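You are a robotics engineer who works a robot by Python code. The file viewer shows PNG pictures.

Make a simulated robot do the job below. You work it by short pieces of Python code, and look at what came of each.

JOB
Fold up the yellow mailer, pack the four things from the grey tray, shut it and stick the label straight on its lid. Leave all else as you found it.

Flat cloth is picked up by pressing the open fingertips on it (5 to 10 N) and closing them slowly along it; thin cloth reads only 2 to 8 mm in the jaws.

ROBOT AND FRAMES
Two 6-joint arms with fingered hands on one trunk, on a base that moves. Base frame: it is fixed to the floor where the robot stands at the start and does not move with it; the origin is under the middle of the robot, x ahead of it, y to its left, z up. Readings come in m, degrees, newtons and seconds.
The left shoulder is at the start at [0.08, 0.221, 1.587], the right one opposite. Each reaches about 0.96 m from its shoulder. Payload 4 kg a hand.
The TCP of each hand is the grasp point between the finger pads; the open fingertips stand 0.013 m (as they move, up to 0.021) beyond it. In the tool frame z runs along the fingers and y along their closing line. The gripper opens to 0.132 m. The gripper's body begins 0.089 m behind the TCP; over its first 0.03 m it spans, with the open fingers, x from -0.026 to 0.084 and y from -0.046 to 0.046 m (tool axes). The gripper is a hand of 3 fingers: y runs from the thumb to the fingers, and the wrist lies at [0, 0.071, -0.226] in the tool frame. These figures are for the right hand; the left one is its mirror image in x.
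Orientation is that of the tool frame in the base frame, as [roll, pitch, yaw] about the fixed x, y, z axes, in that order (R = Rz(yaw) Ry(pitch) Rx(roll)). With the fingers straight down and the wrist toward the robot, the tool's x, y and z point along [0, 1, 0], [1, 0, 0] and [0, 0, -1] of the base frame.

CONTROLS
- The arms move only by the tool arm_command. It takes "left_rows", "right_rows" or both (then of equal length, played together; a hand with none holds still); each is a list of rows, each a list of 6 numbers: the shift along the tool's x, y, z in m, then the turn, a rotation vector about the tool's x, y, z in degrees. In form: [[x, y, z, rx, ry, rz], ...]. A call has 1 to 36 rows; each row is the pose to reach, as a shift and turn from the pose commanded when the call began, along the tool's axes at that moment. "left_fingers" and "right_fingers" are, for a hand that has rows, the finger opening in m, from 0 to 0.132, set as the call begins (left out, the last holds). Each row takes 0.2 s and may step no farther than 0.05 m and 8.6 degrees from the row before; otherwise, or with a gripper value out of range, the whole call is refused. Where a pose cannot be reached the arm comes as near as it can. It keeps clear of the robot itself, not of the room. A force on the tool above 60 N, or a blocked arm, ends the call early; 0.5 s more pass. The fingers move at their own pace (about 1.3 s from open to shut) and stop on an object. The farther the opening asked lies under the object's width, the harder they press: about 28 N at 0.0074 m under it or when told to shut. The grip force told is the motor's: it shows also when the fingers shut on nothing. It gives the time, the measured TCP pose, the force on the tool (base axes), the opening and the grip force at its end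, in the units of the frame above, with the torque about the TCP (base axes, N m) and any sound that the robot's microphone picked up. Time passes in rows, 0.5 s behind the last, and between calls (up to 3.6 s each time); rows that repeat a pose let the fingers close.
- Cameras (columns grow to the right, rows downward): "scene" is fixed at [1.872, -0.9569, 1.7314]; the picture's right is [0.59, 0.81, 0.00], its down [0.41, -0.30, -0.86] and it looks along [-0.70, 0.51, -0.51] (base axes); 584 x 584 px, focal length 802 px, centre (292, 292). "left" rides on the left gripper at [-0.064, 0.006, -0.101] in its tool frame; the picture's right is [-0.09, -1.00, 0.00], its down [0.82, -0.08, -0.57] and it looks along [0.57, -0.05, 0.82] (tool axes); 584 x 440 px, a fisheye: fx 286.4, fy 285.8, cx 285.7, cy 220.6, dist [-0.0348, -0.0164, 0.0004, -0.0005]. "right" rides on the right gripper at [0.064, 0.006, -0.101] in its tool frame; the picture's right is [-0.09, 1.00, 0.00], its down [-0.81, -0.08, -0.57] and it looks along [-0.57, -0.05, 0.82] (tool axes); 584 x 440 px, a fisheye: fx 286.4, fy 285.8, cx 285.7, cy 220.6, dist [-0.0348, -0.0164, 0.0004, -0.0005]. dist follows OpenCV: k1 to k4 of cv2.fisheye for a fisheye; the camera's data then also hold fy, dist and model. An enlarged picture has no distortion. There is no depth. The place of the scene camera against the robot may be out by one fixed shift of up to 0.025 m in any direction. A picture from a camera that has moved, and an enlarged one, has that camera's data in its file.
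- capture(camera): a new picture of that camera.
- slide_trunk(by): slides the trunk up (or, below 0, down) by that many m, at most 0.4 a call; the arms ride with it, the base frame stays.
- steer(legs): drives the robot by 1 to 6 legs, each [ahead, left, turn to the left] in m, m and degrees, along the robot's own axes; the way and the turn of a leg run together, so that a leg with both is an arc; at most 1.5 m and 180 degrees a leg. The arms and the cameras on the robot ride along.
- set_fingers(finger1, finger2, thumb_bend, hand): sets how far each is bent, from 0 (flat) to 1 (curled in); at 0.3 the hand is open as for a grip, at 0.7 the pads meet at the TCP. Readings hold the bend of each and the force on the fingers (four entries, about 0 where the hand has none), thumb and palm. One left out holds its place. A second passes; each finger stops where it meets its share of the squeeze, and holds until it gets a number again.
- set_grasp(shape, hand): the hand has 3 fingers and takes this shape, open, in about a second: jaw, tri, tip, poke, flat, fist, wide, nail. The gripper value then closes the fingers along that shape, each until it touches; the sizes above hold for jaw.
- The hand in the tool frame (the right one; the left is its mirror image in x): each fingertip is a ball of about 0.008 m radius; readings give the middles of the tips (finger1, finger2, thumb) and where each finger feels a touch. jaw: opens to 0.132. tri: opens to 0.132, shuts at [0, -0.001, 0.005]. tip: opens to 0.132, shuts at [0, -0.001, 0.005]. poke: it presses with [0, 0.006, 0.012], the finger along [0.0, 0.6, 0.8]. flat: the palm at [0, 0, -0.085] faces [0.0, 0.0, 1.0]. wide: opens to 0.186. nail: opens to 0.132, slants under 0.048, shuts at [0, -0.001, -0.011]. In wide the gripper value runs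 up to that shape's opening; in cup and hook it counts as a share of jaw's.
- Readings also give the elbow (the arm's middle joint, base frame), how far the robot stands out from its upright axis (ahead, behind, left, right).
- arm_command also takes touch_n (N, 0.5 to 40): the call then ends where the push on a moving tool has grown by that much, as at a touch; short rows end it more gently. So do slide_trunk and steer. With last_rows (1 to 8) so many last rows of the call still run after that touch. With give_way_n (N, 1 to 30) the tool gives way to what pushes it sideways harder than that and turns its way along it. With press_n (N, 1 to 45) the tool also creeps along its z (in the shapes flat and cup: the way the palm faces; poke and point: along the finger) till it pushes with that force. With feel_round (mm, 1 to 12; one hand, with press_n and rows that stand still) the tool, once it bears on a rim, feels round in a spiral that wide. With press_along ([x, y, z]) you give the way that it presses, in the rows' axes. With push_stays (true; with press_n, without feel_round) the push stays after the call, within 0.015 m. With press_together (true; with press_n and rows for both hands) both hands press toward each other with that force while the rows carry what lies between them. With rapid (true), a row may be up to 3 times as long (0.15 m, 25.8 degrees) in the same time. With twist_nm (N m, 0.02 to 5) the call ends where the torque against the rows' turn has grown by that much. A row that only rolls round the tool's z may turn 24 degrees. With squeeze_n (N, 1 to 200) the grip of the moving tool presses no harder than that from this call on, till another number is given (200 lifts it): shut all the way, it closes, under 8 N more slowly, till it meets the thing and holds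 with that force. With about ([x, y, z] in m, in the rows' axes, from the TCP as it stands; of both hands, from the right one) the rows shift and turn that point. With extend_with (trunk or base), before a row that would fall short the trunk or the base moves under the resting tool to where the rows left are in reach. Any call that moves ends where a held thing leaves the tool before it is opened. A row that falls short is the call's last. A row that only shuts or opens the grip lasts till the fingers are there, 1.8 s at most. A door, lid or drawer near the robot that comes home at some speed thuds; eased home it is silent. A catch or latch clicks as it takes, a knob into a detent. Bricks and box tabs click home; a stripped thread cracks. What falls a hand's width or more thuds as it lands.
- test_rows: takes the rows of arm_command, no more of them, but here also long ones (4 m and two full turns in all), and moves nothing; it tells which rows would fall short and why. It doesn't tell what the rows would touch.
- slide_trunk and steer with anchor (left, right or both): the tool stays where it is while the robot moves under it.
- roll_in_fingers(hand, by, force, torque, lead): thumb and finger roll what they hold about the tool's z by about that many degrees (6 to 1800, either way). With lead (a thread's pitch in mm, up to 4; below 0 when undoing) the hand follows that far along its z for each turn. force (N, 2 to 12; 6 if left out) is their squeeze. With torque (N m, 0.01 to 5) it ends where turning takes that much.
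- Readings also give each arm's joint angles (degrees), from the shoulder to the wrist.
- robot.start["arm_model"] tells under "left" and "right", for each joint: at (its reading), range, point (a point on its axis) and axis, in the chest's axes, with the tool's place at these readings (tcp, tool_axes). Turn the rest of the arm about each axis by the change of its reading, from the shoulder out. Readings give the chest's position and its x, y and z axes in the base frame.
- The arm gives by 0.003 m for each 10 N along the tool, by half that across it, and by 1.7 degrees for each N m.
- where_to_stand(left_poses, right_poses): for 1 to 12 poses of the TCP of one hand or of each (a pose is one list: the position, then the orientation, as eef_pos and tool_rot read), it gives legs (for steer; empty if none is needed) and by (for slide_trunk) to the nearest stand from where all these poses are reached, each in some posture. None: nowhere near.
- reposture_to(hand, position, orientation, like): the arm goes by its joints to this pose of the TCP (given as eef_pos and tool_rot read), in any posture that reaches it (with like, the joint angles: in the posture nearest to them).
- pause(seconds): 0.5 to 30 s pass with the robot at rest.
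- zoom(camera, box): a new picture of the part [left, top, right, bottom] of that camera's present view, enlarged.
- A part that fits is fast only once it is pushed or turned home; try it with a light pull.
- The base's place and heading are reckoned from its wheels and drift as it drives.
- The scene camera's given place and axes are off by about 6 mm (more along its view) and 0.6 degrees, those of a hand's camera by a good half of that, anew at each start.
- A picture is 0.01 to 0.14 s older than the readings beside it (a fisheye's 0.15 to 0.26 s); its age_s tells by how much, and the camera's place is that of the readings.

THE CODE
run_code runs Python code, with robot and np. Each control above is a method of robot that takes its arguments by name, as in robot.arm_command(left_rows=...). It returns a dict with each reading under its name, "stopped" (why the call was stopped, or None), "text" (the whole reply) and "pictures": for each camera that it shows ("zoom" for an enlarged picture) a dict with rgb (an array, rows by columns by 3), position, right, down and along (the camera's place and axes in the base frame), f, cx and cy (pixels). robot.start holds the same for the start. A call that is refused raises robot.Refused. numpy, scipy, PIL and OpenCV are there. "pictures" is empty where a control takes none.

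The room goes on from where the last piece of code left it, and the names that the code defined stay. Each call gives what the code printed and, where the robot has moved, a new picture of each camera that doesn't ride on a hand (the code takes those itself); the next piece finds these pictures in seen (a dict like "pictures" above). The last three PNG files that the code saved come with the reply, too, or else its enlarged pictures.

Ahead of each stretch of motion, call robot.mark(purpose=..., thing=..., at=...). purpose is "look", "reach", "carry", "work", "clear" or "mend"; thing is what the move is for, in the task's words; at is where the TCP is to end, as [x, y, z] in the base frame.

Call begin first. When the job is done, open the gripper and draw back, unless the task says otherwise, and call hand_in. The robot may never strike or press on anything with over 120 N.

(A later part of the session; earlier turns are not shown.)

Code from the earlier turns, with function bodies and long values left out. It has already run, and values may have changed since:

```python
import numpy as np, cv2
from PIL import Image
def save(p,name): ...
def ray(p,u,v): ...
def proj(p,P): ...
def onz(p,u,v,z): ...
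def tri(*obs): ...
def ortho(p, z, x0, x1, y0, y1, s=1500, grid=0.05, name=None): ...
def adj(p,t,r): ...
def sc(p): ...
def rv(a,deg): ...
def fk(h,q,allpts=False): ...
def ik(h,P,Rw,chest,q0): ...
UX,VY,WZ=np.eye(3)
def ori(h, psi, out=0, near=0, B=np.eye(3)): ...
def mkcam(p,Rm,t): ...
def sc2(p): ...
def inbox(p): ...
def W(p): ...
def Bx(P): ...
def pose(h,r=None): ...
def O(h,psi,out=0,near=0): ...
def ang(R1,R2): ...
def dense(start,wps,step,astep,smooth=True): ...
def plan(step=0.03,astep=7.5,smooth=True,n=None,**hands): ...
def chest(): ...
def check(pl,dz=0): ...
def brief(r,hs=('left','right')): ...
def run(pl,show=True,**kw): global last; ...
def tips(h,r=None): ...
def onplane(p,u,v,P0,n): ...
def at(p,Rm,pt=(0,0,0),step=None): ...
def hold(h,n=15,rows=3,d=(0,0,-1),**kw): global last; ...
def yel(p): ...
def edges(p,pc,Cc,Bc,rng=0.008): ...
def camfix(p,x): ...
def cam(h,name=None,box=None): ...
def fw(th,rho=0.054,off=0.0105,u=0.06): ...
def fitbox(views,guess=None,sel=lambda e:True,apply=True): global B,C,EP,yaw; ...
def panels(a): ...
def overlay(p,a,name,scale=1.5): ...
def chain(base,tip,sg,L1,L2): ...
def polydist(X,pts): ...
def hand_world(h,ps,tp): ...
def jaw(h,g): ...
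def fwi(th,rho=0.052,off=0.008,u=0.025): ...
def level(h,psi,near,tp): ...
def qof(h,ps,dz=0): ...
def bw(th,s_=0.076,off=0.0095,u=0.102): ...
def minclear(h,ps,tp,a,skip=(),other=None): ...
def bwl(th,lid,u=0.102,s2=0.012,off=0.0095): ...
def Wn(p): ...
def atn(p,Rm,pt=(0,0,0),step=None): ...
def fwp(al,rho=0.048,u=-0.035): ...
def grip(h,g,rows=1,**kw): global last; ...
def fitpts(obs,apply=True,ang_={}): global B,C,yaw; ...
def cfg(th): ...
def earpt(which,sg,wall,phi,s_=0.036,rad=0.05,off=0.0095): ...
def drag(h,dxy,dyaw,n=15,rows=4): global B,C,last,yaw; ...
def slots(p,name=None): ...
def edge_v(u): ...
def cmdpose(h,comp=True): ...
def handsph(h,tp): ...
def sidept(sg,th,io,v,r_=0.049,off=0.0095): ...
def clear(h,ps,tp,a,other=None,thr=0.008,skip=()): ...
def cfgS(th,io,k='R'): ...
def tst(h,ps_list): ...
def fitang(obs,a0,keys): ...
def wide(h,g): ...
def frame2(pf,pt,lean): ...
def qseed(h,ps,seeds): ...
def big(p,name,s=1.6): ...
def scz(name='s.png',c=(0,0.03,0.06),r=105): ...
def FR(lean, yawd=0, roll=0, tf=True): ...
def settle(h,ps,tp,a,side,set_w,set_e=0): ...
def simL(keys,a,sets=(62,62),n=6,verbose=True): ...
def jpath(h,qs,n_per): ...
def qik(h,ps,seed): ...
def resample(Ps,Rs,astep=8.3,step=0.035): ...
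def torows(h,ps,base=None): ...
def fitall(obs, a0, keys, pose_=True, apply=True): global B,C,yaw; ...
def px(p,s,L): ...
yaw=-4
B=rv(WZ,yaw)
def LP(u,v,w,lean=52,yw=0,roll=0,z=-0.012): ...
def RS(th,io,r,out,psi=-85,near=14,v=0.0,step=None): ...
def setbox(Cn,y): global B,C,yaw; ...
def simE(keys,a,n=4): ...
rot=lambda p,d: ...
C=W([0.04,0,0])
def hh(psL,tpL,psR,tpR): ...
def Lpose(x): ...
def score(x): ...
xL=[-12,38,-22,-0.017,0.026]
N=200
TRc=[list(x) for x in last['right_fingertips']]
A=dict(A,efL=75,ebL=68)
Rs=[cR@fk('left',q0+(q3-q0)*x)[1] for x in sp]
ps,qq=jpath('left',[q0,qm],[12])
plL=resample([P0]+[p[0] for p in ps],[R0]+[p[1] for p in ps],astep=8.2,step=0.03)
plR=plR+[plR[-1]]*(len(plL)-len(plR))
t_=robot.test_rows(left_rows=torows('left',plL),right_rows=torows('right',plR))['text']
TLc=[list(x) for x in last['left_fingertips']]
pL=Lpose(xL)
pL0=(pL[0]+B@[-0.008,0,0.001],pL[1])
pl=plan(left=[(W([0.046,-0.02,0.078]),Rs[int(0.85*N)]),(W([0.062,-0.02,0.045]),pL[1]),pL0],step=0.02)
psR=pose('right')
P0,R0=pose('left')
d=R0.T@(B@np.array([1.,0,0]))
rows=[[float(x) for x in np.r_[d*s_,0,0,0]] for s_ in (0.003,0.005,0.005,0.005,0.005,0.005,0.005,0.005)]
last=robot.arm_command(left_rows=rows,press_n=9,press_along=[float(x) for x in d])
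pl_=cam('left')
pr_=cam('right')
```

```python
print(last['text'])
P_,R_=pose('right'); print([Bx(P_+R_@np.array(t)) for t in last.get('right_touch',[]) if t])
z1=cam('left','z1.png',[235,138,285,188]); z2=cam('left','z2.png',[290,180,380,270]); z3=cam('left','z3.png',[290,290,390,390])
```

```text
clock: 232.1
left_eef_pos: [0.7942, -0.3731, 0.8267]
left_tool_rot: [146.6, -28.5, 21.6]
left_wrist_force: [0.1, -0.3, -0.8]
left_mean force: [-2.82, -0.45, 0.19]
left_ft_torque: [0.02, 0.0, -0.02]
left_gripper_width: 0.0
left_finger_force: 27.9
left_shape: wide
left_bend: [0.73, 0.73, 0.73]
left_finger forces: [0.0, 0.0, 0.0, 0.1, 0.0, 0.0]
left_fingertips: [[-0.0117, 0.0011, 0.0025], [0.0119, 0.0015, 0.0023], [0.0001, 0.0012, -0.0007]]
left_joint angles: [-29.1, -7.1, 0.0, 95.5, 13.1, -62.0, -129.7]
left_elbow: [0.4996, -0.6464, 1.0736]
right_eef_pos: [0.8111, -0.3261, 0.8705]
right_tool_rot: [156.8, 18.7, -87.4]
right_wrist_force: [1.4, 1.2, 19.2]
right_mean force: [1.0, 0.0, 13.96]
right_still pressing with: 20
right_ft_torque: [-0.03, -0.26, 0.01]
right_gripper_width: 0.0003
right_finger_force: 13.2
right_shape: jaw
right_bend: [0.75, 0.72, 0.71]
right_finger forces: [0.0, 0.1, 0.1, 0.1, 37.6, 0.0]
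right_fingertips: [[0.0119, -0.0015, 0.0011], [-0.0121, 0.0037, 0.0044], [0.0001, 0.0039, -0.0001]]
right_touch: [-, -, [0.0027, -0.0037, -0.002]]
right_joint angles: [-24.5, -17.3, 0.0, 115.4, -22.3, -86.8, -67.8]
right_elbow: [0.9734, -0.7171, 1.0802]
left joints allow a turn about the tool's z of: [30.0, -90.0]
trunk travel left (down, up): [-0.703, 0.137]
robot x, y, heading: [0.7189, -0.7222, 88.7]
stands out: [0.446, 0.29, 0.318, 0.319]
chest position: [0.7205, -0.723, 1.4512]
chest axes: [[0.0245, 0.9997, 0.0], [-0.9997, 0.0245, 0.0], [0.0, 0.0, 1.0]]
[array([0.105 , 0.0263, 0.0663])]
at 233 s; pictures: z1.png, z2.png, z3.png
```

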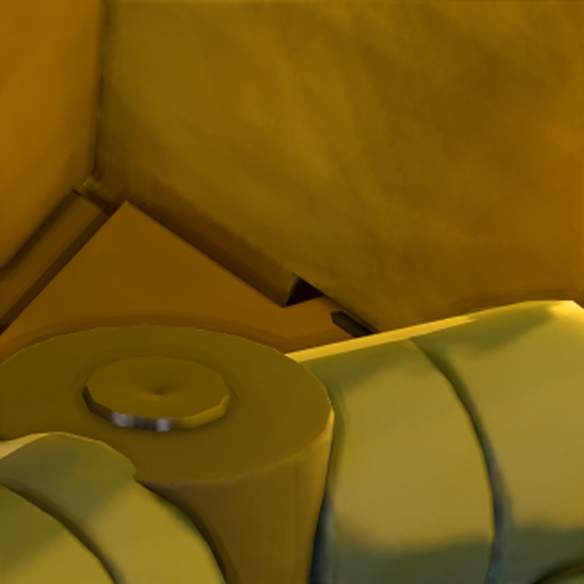

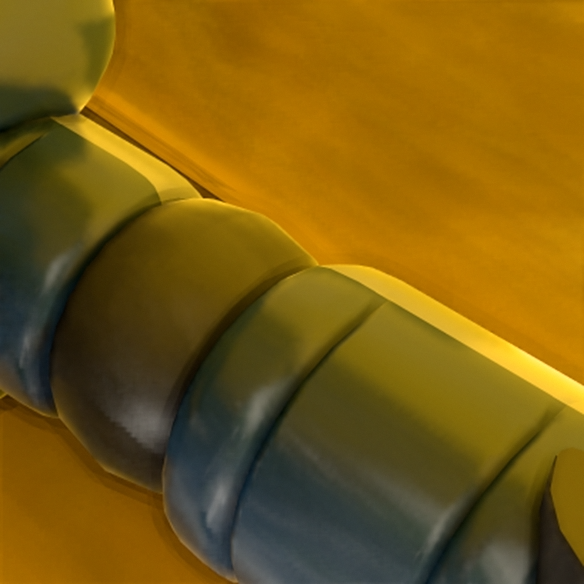

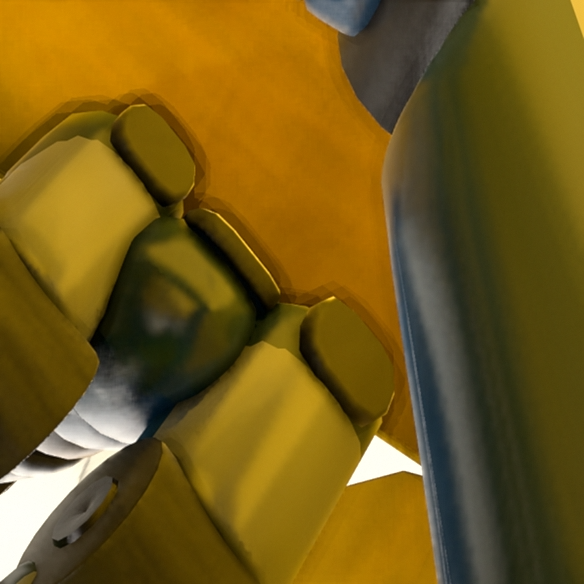

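```python
e1=Bx(onz(z1,296,275,C[2])); e2=Bx(onz(z1,378,333,C[2])); e3=Bx(onz(z1,323,296,C[2])); print('near edge',e1,e3,e2)
print('wall corner',Bx(onz(z1,93,178,C[2])),'slot end far',Bx(onz(z1,287,303,C[2])))
ue=e3[0]
for du in (0,0.0005,0.001):
    pts=[Bx(onplane(z1,u,v,W([ue+du,0,0]),B[:,0])) for u,v in ((127,203),(283,307),(323,296),(333,314),(362,335))]
    print(du,np.round(np.array(pts)*1000,2).tolist())
print(Bx(np.array(z1['position'])))
```

```text
near edge [ 0.1119 -0.0468  0.    ] [ 0.1122 -0.0445  0.    ] [ 0.112  -0.0399  0.    ]
wall corner [ 0.1177 -0.0632  0.    ] slot end far [ 0.1162 -0.0468  0.    ]
0 [[112.18, -58.8, 2.83], [112.18, -46.13, 2.46], [112.18, -44.45, 0.0], [112.18, -43.15, 0.69], [112.18, -40.7, 0.72]]
0.0005 [[112.68, -58.93, 2.58], [112.68, -46.22, 2.21], [112.68, -44.53, -0.26], [112.68, -43.23, 0.43], [112.68, -40.77, 0.46]]
0.001 [[113.18, -59.06, 2.33], [113.18, -46.3, 1.95], [113.18, -44.61, -0.52], [113.18, -43.3, 0.17], [113.18, -40.83, 0.21]]
[-0.0229 -0.0234  0.0704]
at 233 s; pictures: none, as the robot has not moved
```

```python
C=W([0.0115,0,0]); TLc=[list(x) for x in last['left_fingertips']]
P0,R0=pose('left'); t_=tips('left'); print(t_)
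Rm=O('left',-12,41,-19)
ps0=at([0.0920,-0.014,0.020],Rm,TLc[1]); T=np.array([Bx(ps0[0]+Rm@np.array(t)) for t in TLc]); ps0=(ps0[0]+[0,0,0.0092-T[0,2]],Rm)
T=np.array([Bx(ps0[0]+Rm@np.array(t)) for t in TLc]); print(T)
psR=pose('right'); TRn=last['right_fingertips']
print(hh(ps0,TLc,psR,TRn),clear('left',ps0,TLc,A,thr=0.014))
for d_ in (6,12):
    Rz=B@rv(VY,d_)@B.T; c=W(T[0]); p=(c+Rz@(ps0[0]-c),Rz@Rm)
    print(d_,np.round([Bx(p[0]+p[1]@np.array(t)) for t in TLc],4).tolist(),hh(p,TLc,psR,TRn),clear('left',p,TLc,A,thr=0.014))
```

```text
[[ 0.0703 -0.027   0.0161]
 [ 0.0885 -0.0174  0.0277]
 [ 0.0775 -0.0212  0.0241]]
[[ 0.0746 -0.0233  0.0092]
 [ 0.092  -0.014   0.0222]
 [ 0.0813 -0.0178  0.0179]]
(18, 'f2p', 'f1p') f1T/base:1 f1T/table:3 f2T/iR:3 f2T/efR:4 f2d/iR:5 f2d/efR:6 f2T/oR:8
6 [[0.0746, -0.0233, 0.0092], [0.0933, -0.014, 0.0204], [0.0821, -0.0178, 0.0171]] (11, 'f2p', 'f1p') f1T/base:1 f2T/iR:2 f1T/table:3 f2T/efR:3 f2d/iR:3 f2d/efR:4 f2T/oR:6
12 [[0.0746, -0.0233, 0.0092], [0.0943, -0.014, 0.0184], [0.0829, -0.0178, 0.0163]] (2, 'box', 'f2p') f1T/base:1 f2T/iR:1 f2d/iR:1 f2T/efR:2 f2d/efR:2 f1T/table:3 f2T/oR:5
at 233 s; pictures: none, as the robot has not moved
```

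```python
Rm=O('left',-12,46,-18)
ps0=at([0.0915,-0.014,0.020],Rm,TLc[1]); T=np.array([Bx(ps0[0]+Rm@np.array(t)) for t in TLc]); ps0=(ps0[0]+[0,0,0.0115-T[0,2]],Rm)
print(hh(ps0,TLc,psR,TRn),clear('left',ps0,TLc,A,thr=0.02))
pl=plan(left=[ps0],n=3); check(pl)
robot.mark(purpose='work',thing='inner right wall of the yellow mailer',at=[float(x) for x in ps0[0]])
run(pl); print(tips('left'))
P0,R0=pose('left'); d=R0.T@(B@np.array([1.,0,0]))
last=robot.arm_command(left_rows=[[float(x) for x in np.r_[d*s_,0,0,0]] for s_ in (0.002,0.004,0.006,0.008)],touch_n=3.0); brief(last); print(tips('left'),tips('right'))
```

```text
(22, 'f2p', 'f1p') f1T/base:3 f2T/iR:4 f2T/efR:4 f1T/table:5 f2d/iR:6 f2d/efR:7 f2T/oR:8
left rows 3 err 0.0 min margin (38, array([ -26.,  -10.,    0.,   94.,   21.,  -52., -134.])) end [ -26.  -10.    0.   94.   21.  -52. -134.]
every row is in reach
left fingertips at the last pose, as now bent (base frame): [[0.792, -0.375, 0.814], [0.81, -0.368, 0.829], [0.799, -0.371, 0.824]]
left tcp [ 0.0814 -0.0158  0.0197] F [-4.1872 -1.2031 -0.1   ] w 0.0 ff [0.0, 0.0, 0.0, 0.1, 0.0, 0.0]
t 233.7 stopped None ["left joints allow a turn about the tool's z of: [20.0, -110.0]"]
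[[ 0.0754 -0.0222  0.0114]
 [ 0.0913 -0.0127  0.026 ]
 [ 0.0811 -0.0167  0.0207]]
left tcp [ 0.0834 -0.0173  0.0199] F [-0.8583 -0.4042  0.3   ] w 0.0 ff [0.1, 0.0, 0.0, 0.1, 0.0, 0.0]
right tcp [0.0881 0.0276 0.0644] F [ 0.8346  0.6028 17.3   ] w 0.0003 ff [0.1, 0.1, 0.0, 0.0, 10.8, 0.1]
t 235.0 stopped stopped in row 4 (left hand): the force on the tool changed by as much as was asked; the commanded pose now lies on the row's line, as far along as the tool got ["left joints allow a turn about the tool's z of: [20.0, -110.0]", "stopped in row 4 (left hand): the force on the tool changed by as much as was asked; the commanded pose now lies on the row's line, as far along as the tool got"]
[[ 0.0774 -0.0237  0.0116]
 [ 0.0926 -0.0143  0.0267]
 [ 0.0832 -0.0182  0.0209]] [[0.0937 0.0181 0.0591]
 [0.0828 0.039  0.0656]
 [0.0844 0.0254 0.0672]]
at 235 s; pictures: scene
```

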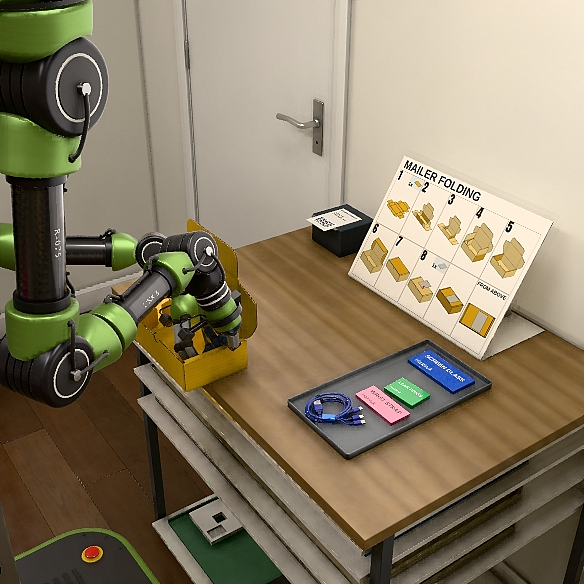

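```python
print(last['text'])
pl_=cam('left'); big(pl_,'l.png',2); pr_=cam('right'); big(pr_,'r.png',2); pz=scz('s.png',c=(0.04,0.0,0.06),r=70)
```

```text
clock: 235.0
left_eef_pos: [0.8003, -0.3707, 0.8236]
left_tool_rot: [146.2, -37.1, 24.7]
left_wrist_force: [-0.9, -0.3, 0.3]
left_ft_torque: [-0.02, 0.04, -0.01]
left_gripper_width: 0.0
left_finger_force: 28.0
left_shape: wide
left_bend: [0.73, 0.73, 0.73]
left_finger forces: [0.1, 0.0, 0.0, 0.1, 0.0, 0.0]
left_fingertips: [[-0.0117, 0.0011, 0.0025], [0.0116, 0.0017, 0.0014], [0.0001, 0.0012, -0.0007]]
left_joint angles: [-27.0, -10.2, 0.0, 94.7, 20.5, -51.9, -132.7]
left_elbow: [0.4901, -0.6662, 1.0769]
right_eef_pos: [0.8102, -0.3267, 0.8681]
right_tool_rot: [157.1, 18.7, -87.3]
right_wrist_force: [0.9, 0.5, 17.3]
right_still pressing with: 20
right_ft_torque: [-0.02, -0.24, 0.04]
right_gripper_width: 0.0003
right_finger_force: 28.0
right_shape: jaw
right_bend: [0.76, 0.73, 0.74]
right_finger forces: [0.1, 0.1, 0.0, 0.0, 10.8, 0.1]
right_fingertips: [[0.0114, -0.0043, 0.0], [-0.0119, 0.002, 0.0038], [0.0006, 0.0049, -0.0014]]
right_touch: [-, -, [0.0035, -0.0128, -0.0063]]
right_joint angles: [-24.5, -17.3, 0.0, 115.2, -22.4, -86.7, -67.7]
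right_elbow: [0.9733, -0.7179, 1.0806]
left joints allow a turn about the tool's z of: [20.0, -110.0]
trunk travel left (down, up): [-0.703, 0.137]
robot x, y, heading: [0.719, -0.7222, 88.7]
stands out: [0.44, 0.29, 0.317, 0.319]
chest position: [0.7199, -0.7223, 1.4505]
chest axes: [[0.0247, 0.9997, 0.0], [-0.9997, 0.0247, 0.0], [0.0, 0.0, 1.0]]
stopped in row 4 (left hand): the force on the tool changed by as much as was asked; the commanded pose now lies on the row's line, as far along as the tool got
at 235 s; pictures: l.png, r.png, s.png
```

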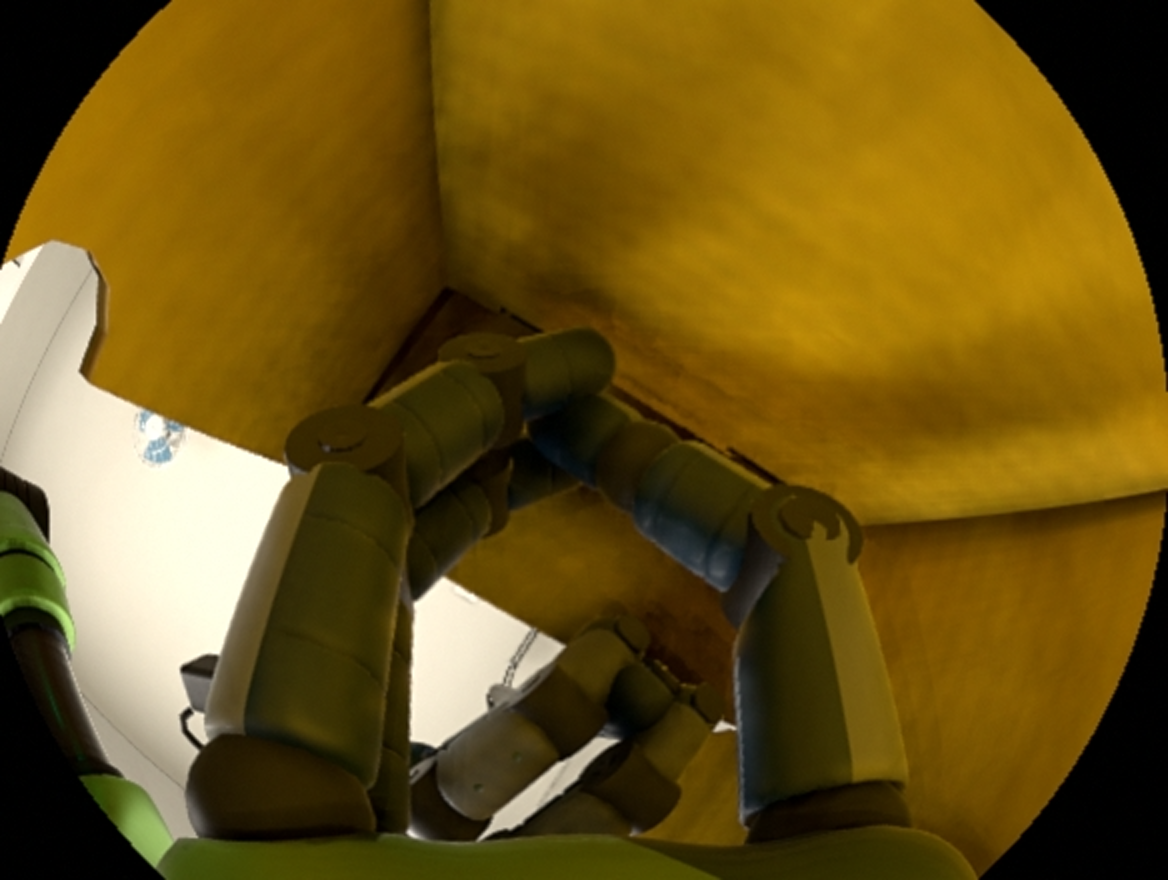

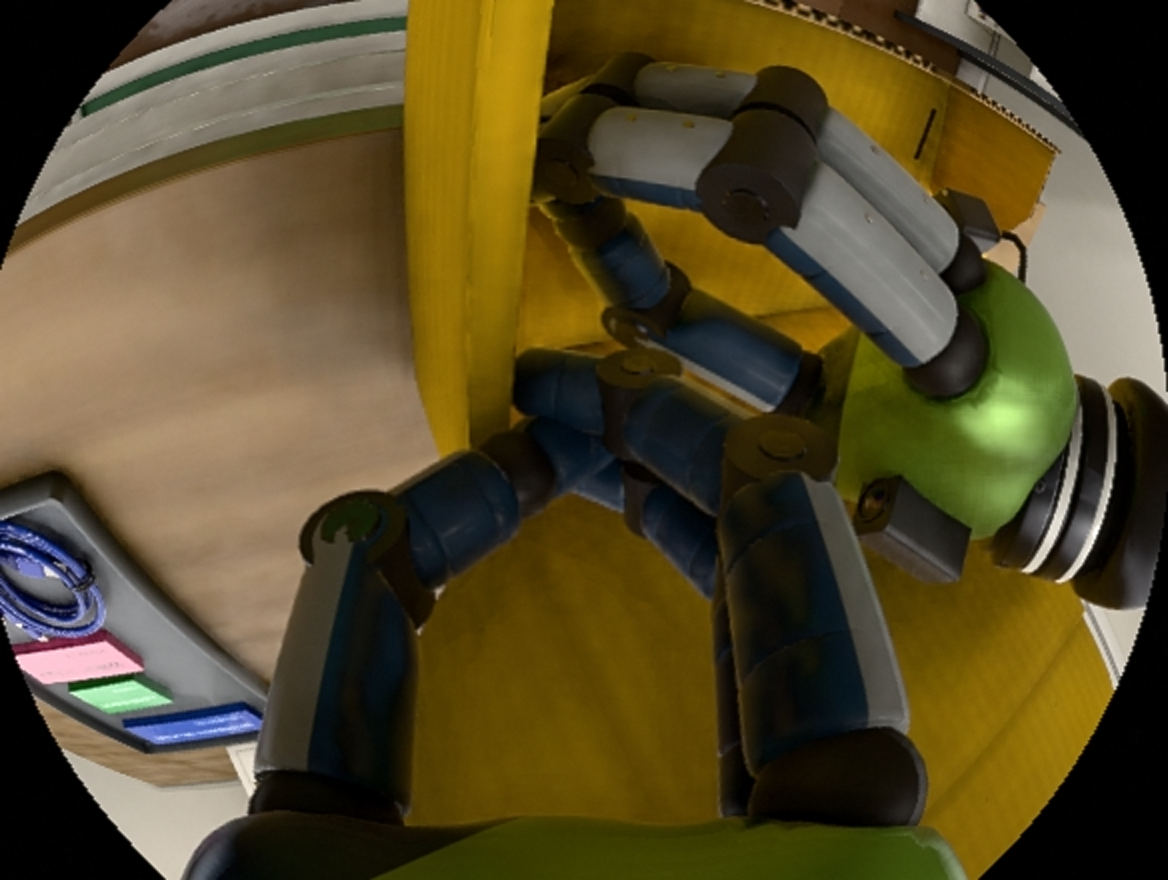

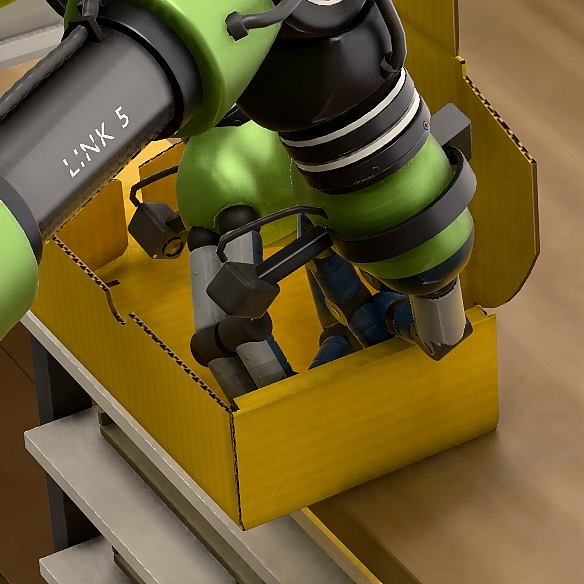

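```python
import inspect
ps_=scz('s.png',c=(0.03,0.0,0.04),r=90)
pL=cam('left'); big(pL,'l.png',1.6)
pR=cam('right'); big(pR,'r.png',1.6)
print(tips('left'),tips('right'))
```

```text
[[ 0.0774 -0.0237  0.0116]
 [ 0.0926 -0.0143  0.0267]
 [ 0.0832 -0.0182  0.0209]] [[0.0937 0.0181 0.0591]
 [0.0828 0.039  0.0656]
 [0.0844 0.0254 0.0672]]
at 235 s; pictures: s.png, l.png, r.png
```

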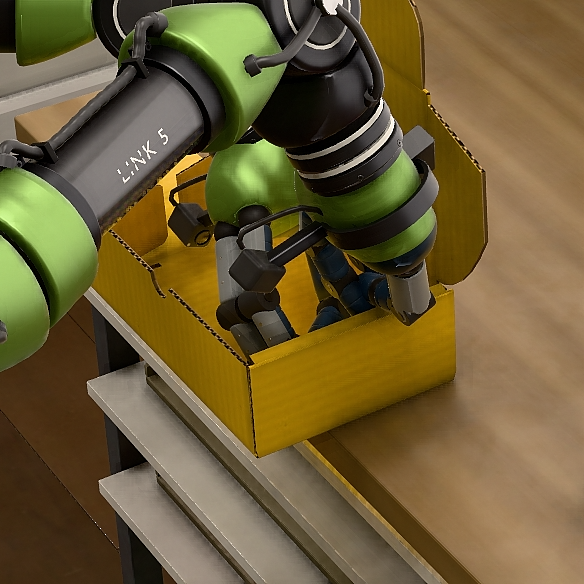

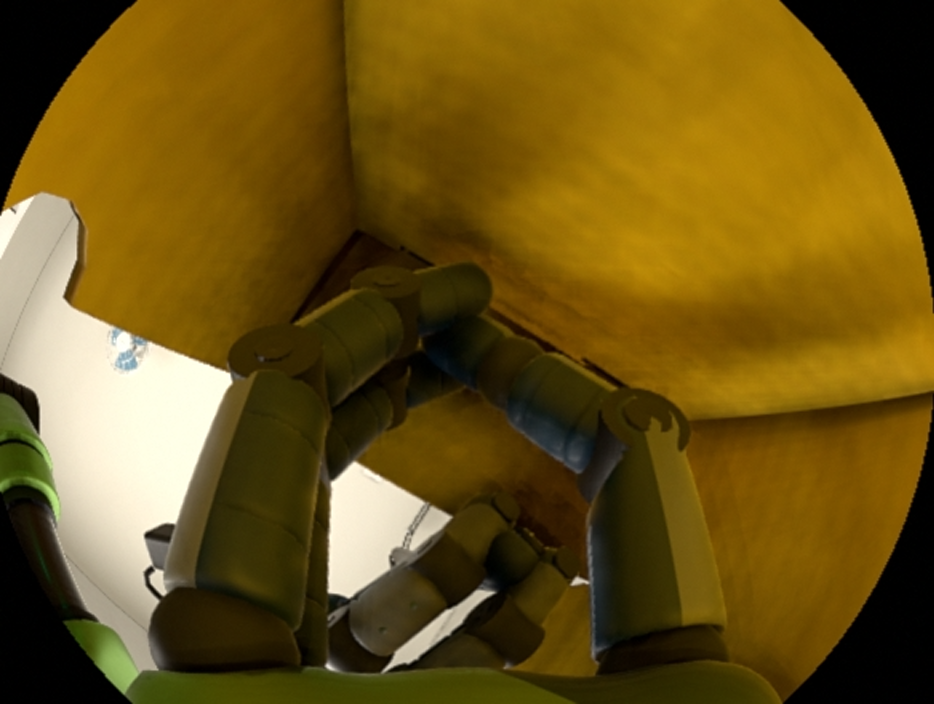

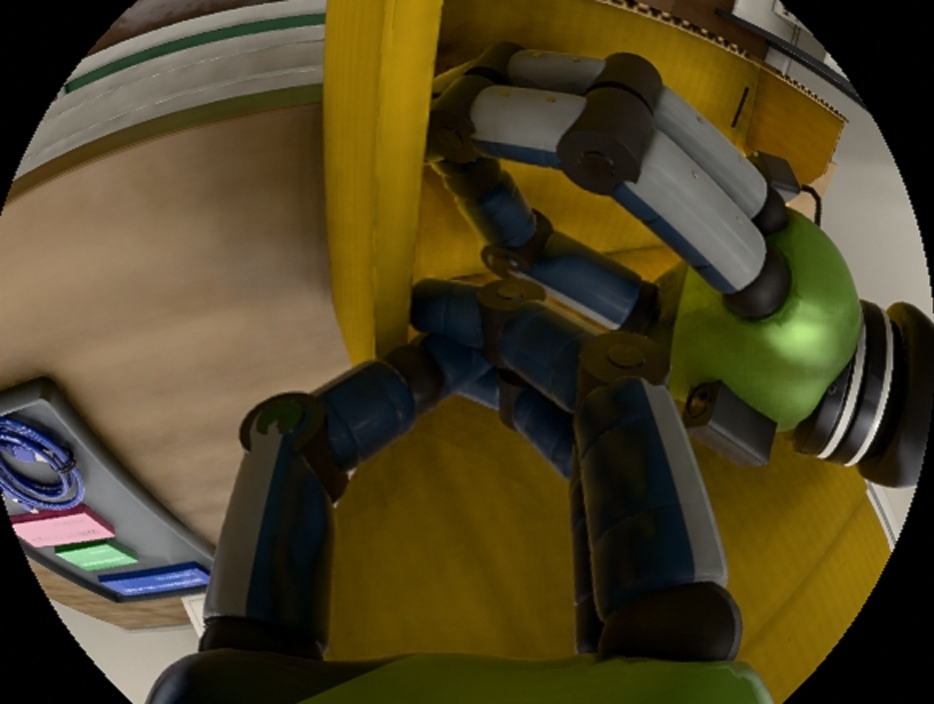

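```python
obs=px(ps_,1,[(258,457,None,(0.110,-0.0685,-0.002)),(455,381,None,(0.110,0.0685,-0.002))])
fitall(obs,A,[],apply=False)
overlay(ps_,A,'s.png',1.6)
overlay(pL,A,'l.png',1.6)
overlay(pR,A,'r.png',1.6)
```

```text
shift [ 0.002  -0.0055  0.    ] turn 3.48 C [ 0.7208 -0.3494  0.8037] yaw -3.3 {} [-1.3  1.1  1.4 -2.2]
at 235 s; pictures: s.png, l.png, r.png
```

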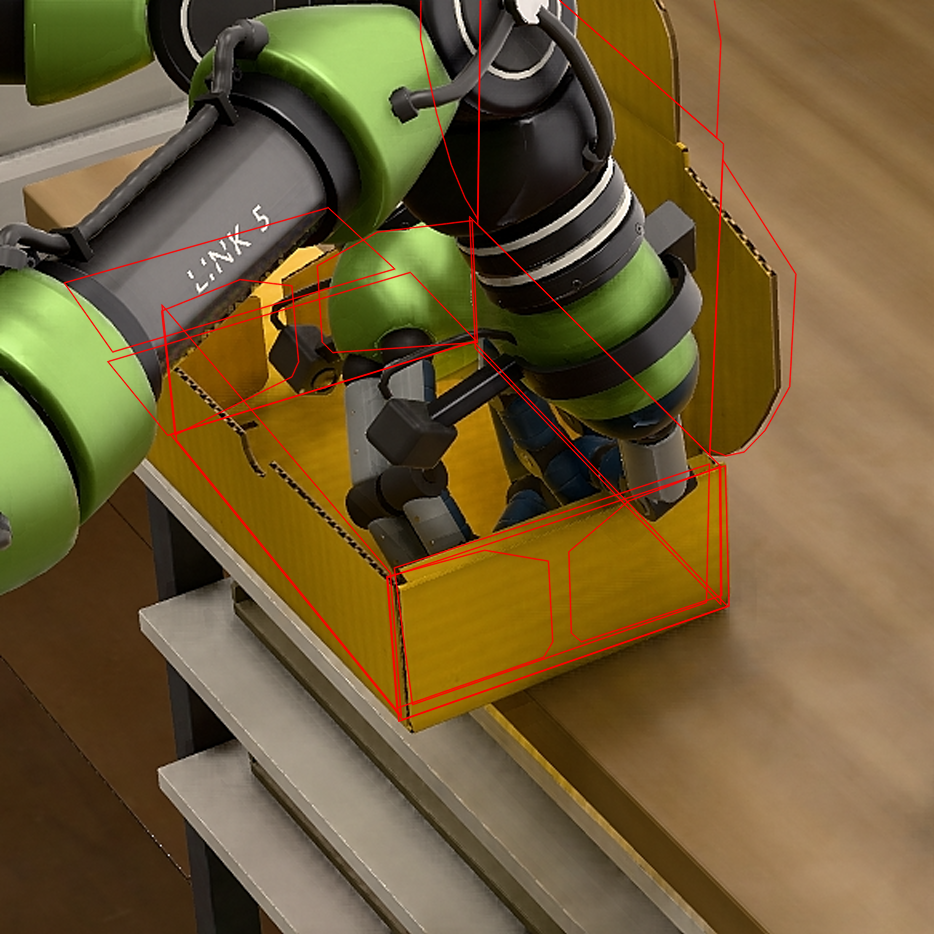

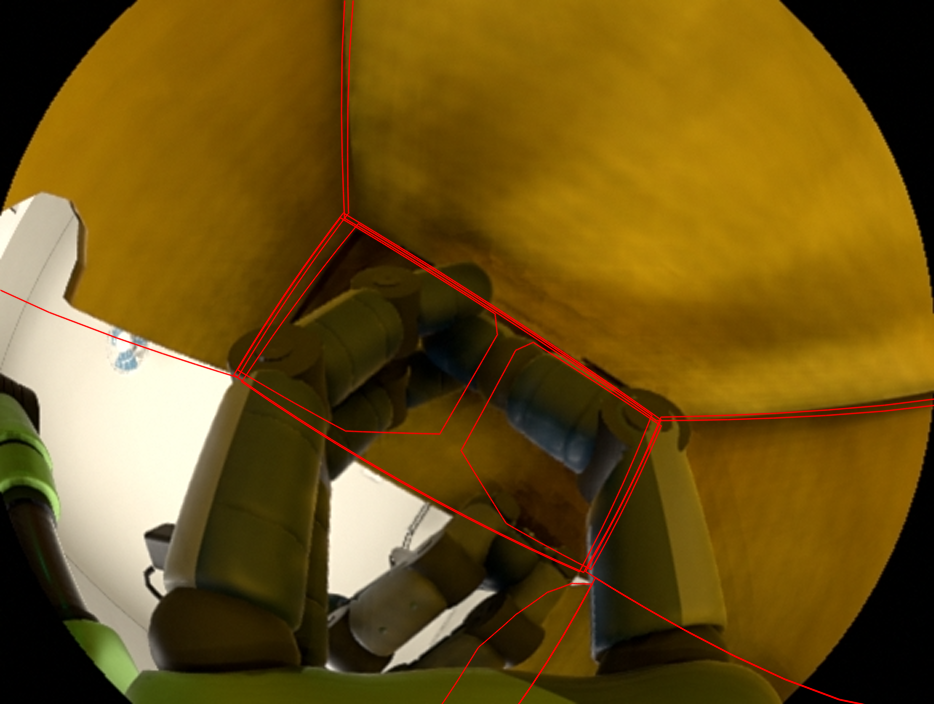

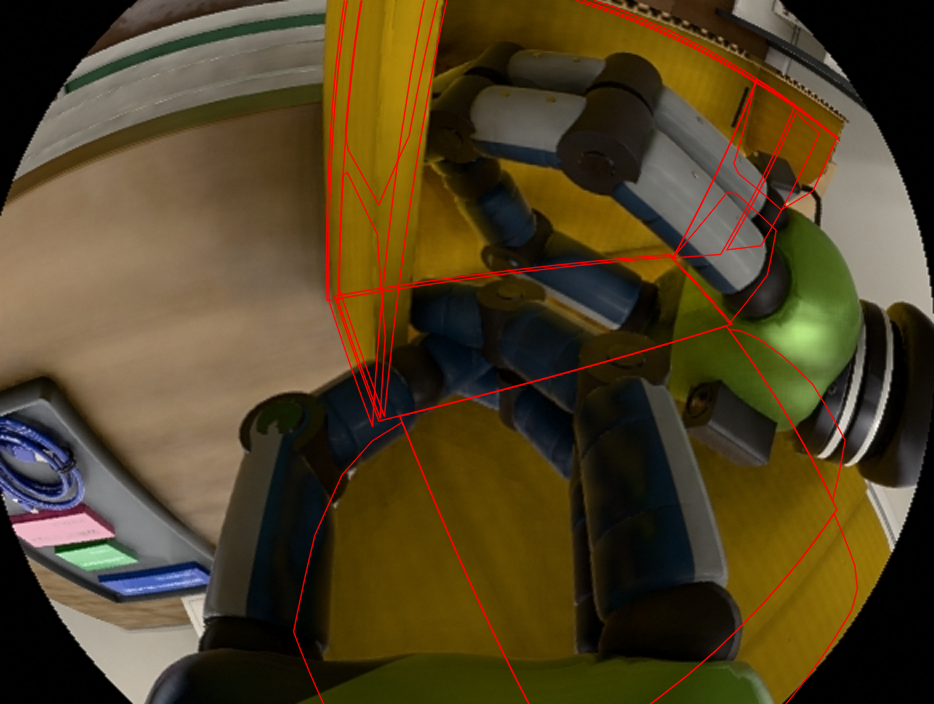

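```python
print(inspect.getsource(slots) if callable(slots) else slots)
obs=px(ps_,1,[(258,457,None,(0.110,-0.0685,-0.002)),(455,381,None,(0.110,0.0685,-0.002))])
obs+=px(pL,1.6,[(358,231,None,(0.1005,-0.0663,0.0))])
obs+=px(pR,1.6,[(741,106,None,(-0.1025,-0.0355,0.0)),(757,84,None,(-0.109,-0.0663,0.0))])
fitall(obs,A,[],apply=False)
z=cam('right','r.png',[400,0,560,160])
z2=cam('left','l.png',[190,100,430,300])
```

```text
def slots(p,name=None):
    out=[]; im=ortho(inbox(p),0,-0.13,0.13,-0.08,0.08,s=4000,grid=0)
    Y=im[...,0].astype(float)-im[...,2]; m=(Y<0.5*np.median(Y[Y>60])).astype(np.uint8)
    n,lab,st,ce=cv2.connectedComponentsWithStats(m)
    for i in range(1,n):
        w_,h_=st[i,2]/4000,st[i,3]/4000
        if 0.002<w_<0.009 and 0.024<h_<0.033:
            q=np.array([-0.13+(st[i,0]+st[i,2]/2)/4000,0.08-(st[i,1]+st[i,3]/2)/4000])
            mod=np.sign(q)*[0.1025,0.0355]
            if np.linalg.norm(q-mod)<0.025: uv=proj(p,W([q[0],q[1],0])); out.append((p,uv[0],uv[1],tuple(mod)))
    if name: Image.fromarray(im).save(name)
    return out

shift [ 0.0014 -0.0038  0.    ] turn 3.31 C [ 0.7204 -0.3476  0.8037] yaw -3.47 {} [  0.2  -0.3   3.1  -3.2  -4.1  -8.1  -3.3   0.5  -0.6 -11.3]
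at 235 s; pictures: r.png, l.png
```

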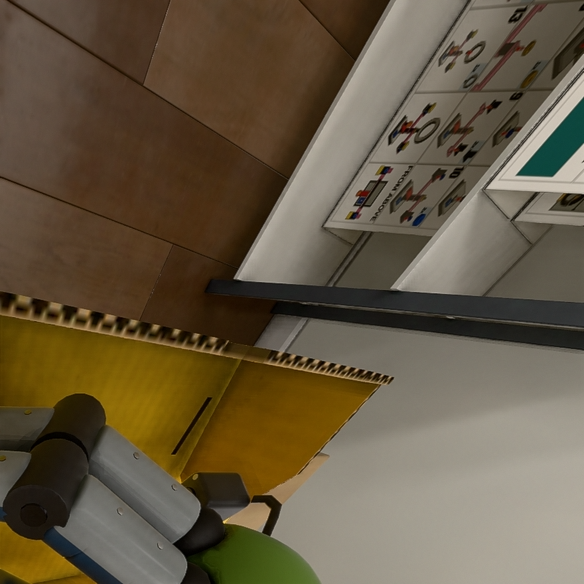

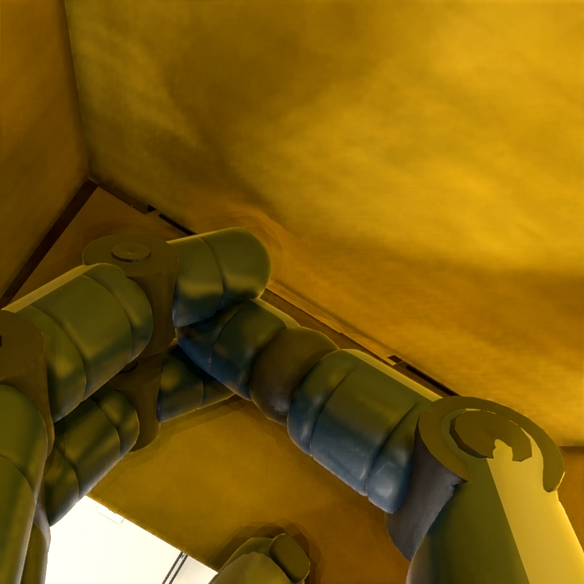

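```python
def enh(p,name,g=0.55):
    im=(255*(p['rgb']/255.)**g).astype(np.uint8); Image.fromarray(cv2.resize(im,None,fx=1.5,fy=1.5,interpolation=cv2.INTER_CUBIC)).save(name)
z1=cam('left',None,[215,125,290,200]); enh(z1,'a.png')
z2=cam('left',None,[335,195,410,270]); enh(z2,'b.png')
```

```text
at 235 s; pictures: a.png, b.png
```

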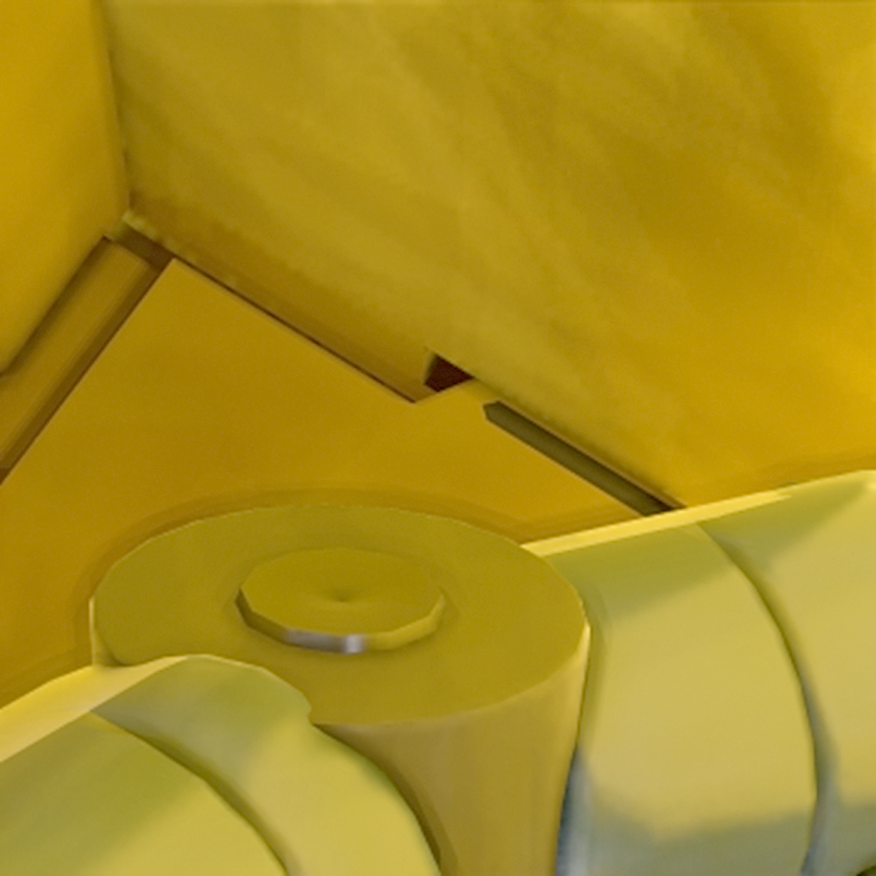

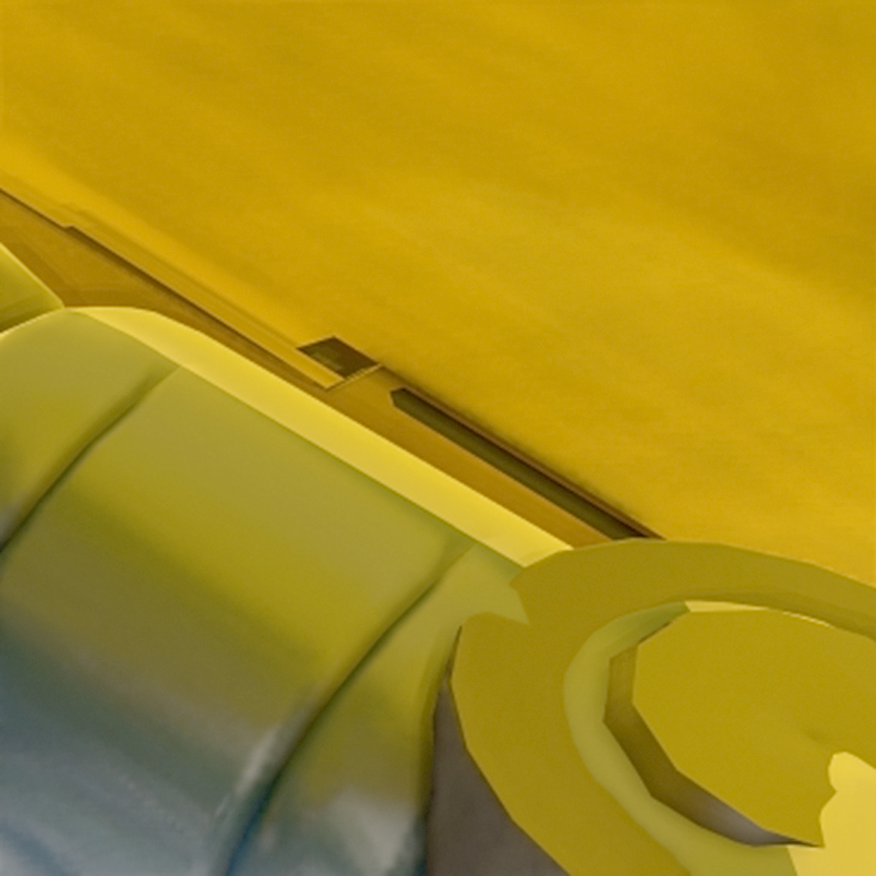

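```python
obs=px(z1,1.5,[(428,348,None,(0.1005,-0.0495,0.0))])+px(z2,1.5,[(333,337,None,(0.1005,0.0215,0.0))])
obs+=px(z,1,[(191,425,None,(-0.1025,-0.0355,0.0))])
for o in obs:
    print(Bx(onz(o[0],o[1],o[2],C[2])) if True else None, o[4])
obs+=px(ps_,1,[(258,457,None,(0.110,-0.0685,-0.002)),(455,381,None,(0.110,0.0685,-0.002))])
fitall(obs,A,[],apply=False)
```

```text
[ 0.103  -0.0451  0.    ] (0.1005, -0.0495, 0.0)
[0.0983 0.0247 0.    ] (0.1005, 0.0215, 0.0)
[-0.1035 -0.0473  0.    ] (-0.1025, -0.0355, 0.0)
shift [ 0.0001 -0.0041  0.    ] turn 4.35 C [ 0.7191 -0.3478  0.8037] yaw -2.44 {} [-10.3  -0.2   0.4   2.2  -3.8  -0.7   2.8  -1.5   3.2  -6.2]
at 235 s; pictures: none, as the robot has not moved
```

```python
setbox(W([-0.0003,-0.004,0]),yaw+4.1); print(C,yaw)
tl=tips('left'); tr=tips('right'); print(tl,tr)
PL,RL=pose('left'); PR,RR=pose('right')
print('touch R',Bx(PR+RR@np.array(last['right_touch'][2])))
print('axes L',B.T@RL); print('axes R',B.T@RR)
f1=np.array(last['left_fingertips'][0])
for d in (0,4,8,12):
    Rm=B@rv(VY,d+1e-9)@B.T@RL
    ps=at([tl[0][0],tl[0][1],0.008],Rm,f1)
    t=[Bx(ps[0]+Rm@np.array(x)) for x in last['left_fingertips']]
    print(d,np.round(t[1],4),hh(ps,last['left_fingertips'],(PR,RR),last['right_fingertips']),clear('left',ps,last['left_fingertips'],A,thr=0.006),tst('left',[ps]))
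```

```text
[ 0.7187 -0.3476  0.8037] -2.685350155703669
[[ 0.0761 -0.0252  0.0116]
 [ 0.0919 -0.0169  0.0267]
 [ 0.0823 -0.0201  0.0209]] [[0.0953 0.0153 0.0591]
 [0.086  0.037  0.0656]
 [0.0866 0.0232 0.0672]]
touch R [0.1049 0.023  0.064 ]
axes L [[ 0.7082  0.0843  0.701 ]
 [ 0.3669 -0.8922 -0.2634]
 [ 0.6032  0.4437 -0.6628]]
axes R [[ 0.0889 -0.9054 -0.4151]
 [-0.943  -0.2107  0.2575]
 [-0.3206  0.3686 -0.8726]]
0 [ 0.0919 -0.0169  0.0231] (22, 'f2p', 'f1p') f1T/base:0 f1T/table:2 f2T/iR:4 f2T/efR:4 every row is in reach
4 [ 0.0929 -0.0169  0.0219] (18, 'f2p', 'f1p') f1T/base:0 f1T/table:2 f2T/iR:3 f2T/efR:3 f2d/iR:5 f2d/efR:5 every row is in reach
8 [ 0.0939 -0.0169  0.0207] (13, 'f2p', 'f1p') f1T/base:0 f1T/table:2 f2T/iR:2 f2T/efR:2 f2d/iR:3 f2d/efR:4 f2T/oR:6 every row is in reach
12 [ 0.0947 -0.0169  0.0194] (8, 'f2p', 'f1p') f1T/base:0 f2T/iR:1 f2T/efR:1 f1T/table:2 f2d/iR:2 f2d/efR:2 f2T/oR:5 every row is in reach
at 235 s; pictures: scene
```

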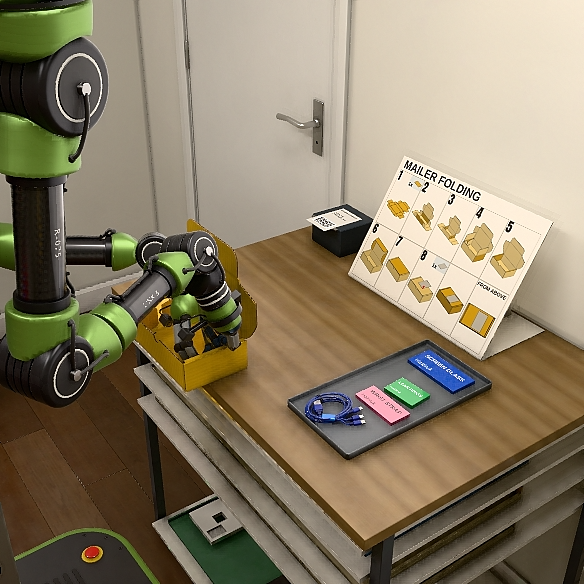

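```python
print(edge_v(0.076))
for dv in (0.003,0.006):
  for d in (0,8,12):
    Rm=B@rv(VY,d+1e-9)@B.T@RL
    ps=at([tl[0][0],tl[0][1]+dv,0.008],Rm,f1)
    print(dv,d,hh(ps,last['left_fingertips'],(PR,RR),last['right_fingertips']),clear('left',ps,last['left_fingertips'],A,thr=0.006))
```

```text
-0.02430465438658942
0.003 0 (20, 'f2p', 'f1p') f1T/base:0 f1T/table:2 f2T/iR:4 f2T/efR:4
0.003 8 (11, 'f2p', 'f1p') f1T/base:0 f1T/table:2 f2T/iR:2 f2T/efR:2 f2d/iR:3 f2d/efR:4 f2T/oR:6
0.003 12 (6, 'f2p', 'f1p') f1T/base:0 f2T/iR:1 f2T/efR:1 f1T/table:2 f2d/iR:2 f2d/efR:2 f2T/oR:5
0.006 0 (19, 'f2p', 'f1d') f1T/base:0 f1T/table:2 f2T/iR:4 f2T/efR:4
0.006 8 (10, 'f2p', 'f1p') f1T/base:0 f1T/table:2 f2T/iR:2 f2T/efR:2 f2d/iR:3 f2d/efR:4 f2T/oR:6
0.006 12 (5, 'f2p', 'f1p') f1T/base:0 f2T/iR:1 f2T/efR:1 f1T/table:2 f2d/iR:2 f2d/efR:2 f2T/oR:5
at 235 s; pictures: none, as the robot has not moved
```

```python
robot.mark(purpose='work',thing='yellow mailer, right side wall',at=[float(x) for x in W([0.083,-0.015,0.016])])
ps=at([tl[0][0],tl[0][1]+0.005,0.0095],RL,f1)
last=robot.arm_command(left_rows=torows('left',[ps]))
brief(last)
hold('left',24,4)
hold('right',4,3)
brief(last); print(tips('left'))
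z1=cam('left',None,[215,125,290,200]); enh(z1,'a.png')
z2=cam('left',None,[335,195,410,270]); enh(z2,'b.png')
```

```text
left tcp [ 0.0824 -0.0145  0.0177] F [ 0.5947  0.128  -0.2   ] w 0.0 ff [0.0, 0.0, 0.0, 0.0, 0.1, 0.0]
right tcp [0.0905 0.025  0.0641] F [ 0.8756  0.5416 19.8   ] w 0.0003 ff [0.0, 0.0, 0.1, 0.1, 13.7, 0.1]
t 235.8 stopped None ["left joints allow a turn about the tool's z of: [20.0, -110.0]"]
left tcp [ 0.0833 -0.0104  0.016 ] F [-2.1288 -3.7038 23.7   ] w 0.0 ff [32.6, 0.0, 0.1, 0.0, 0.0, 0.5]
t 237.0 stopped None ["left joints allow a turn about the tool's z of: [20.0, -120.0]"]
[[ 0.0769 -0.0183  0.0083]
 [ 0.0948 -0.008   0.0222]
 [ 0.0827 -0.0129  0.0177]]
right tcp [0.0895 0.0259 0.0655] F [0.4104 1.9213 6.5   ] w 0.0003 ff [0.0, 0.1, 0.0, 0.0, 5.7, 0.1]
t 237.8 stopped None ["right joints allow a turn about the tool's z of: [60.0, -80.0]"]
[[0.0949 0.0149 0.0603]
 [0.0868 0.038  0.0672]
 [0.0848 0.0249 0.0683]]
left tcp [ 0.0833 -0.0102  0.016 ] F [-2.3426 -3.4135 23.2   ] w 0.0 ff [32.2, 0.0, 0.0, 0.0, 0.0, 1.0]
right tcp [0.0895 0.0259 0.0655] F [0.4104 1.9213 6.5   ] w 0.0003 ff [0.0, 0.1, 0.0, 0.0, 5.7, 0.1]
t 237.8 stopped None ["right joints allow a turn about the tool's z of: [60.0, -80.0]"]
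[[ 0.0769 -0.0181  0.0084]
 [ 0.0948 -0.0078  0.0222]
 [ 0.0827 -0.0127  0.0177]]
at 238 s; pictures: scene, a.png, b.png
```

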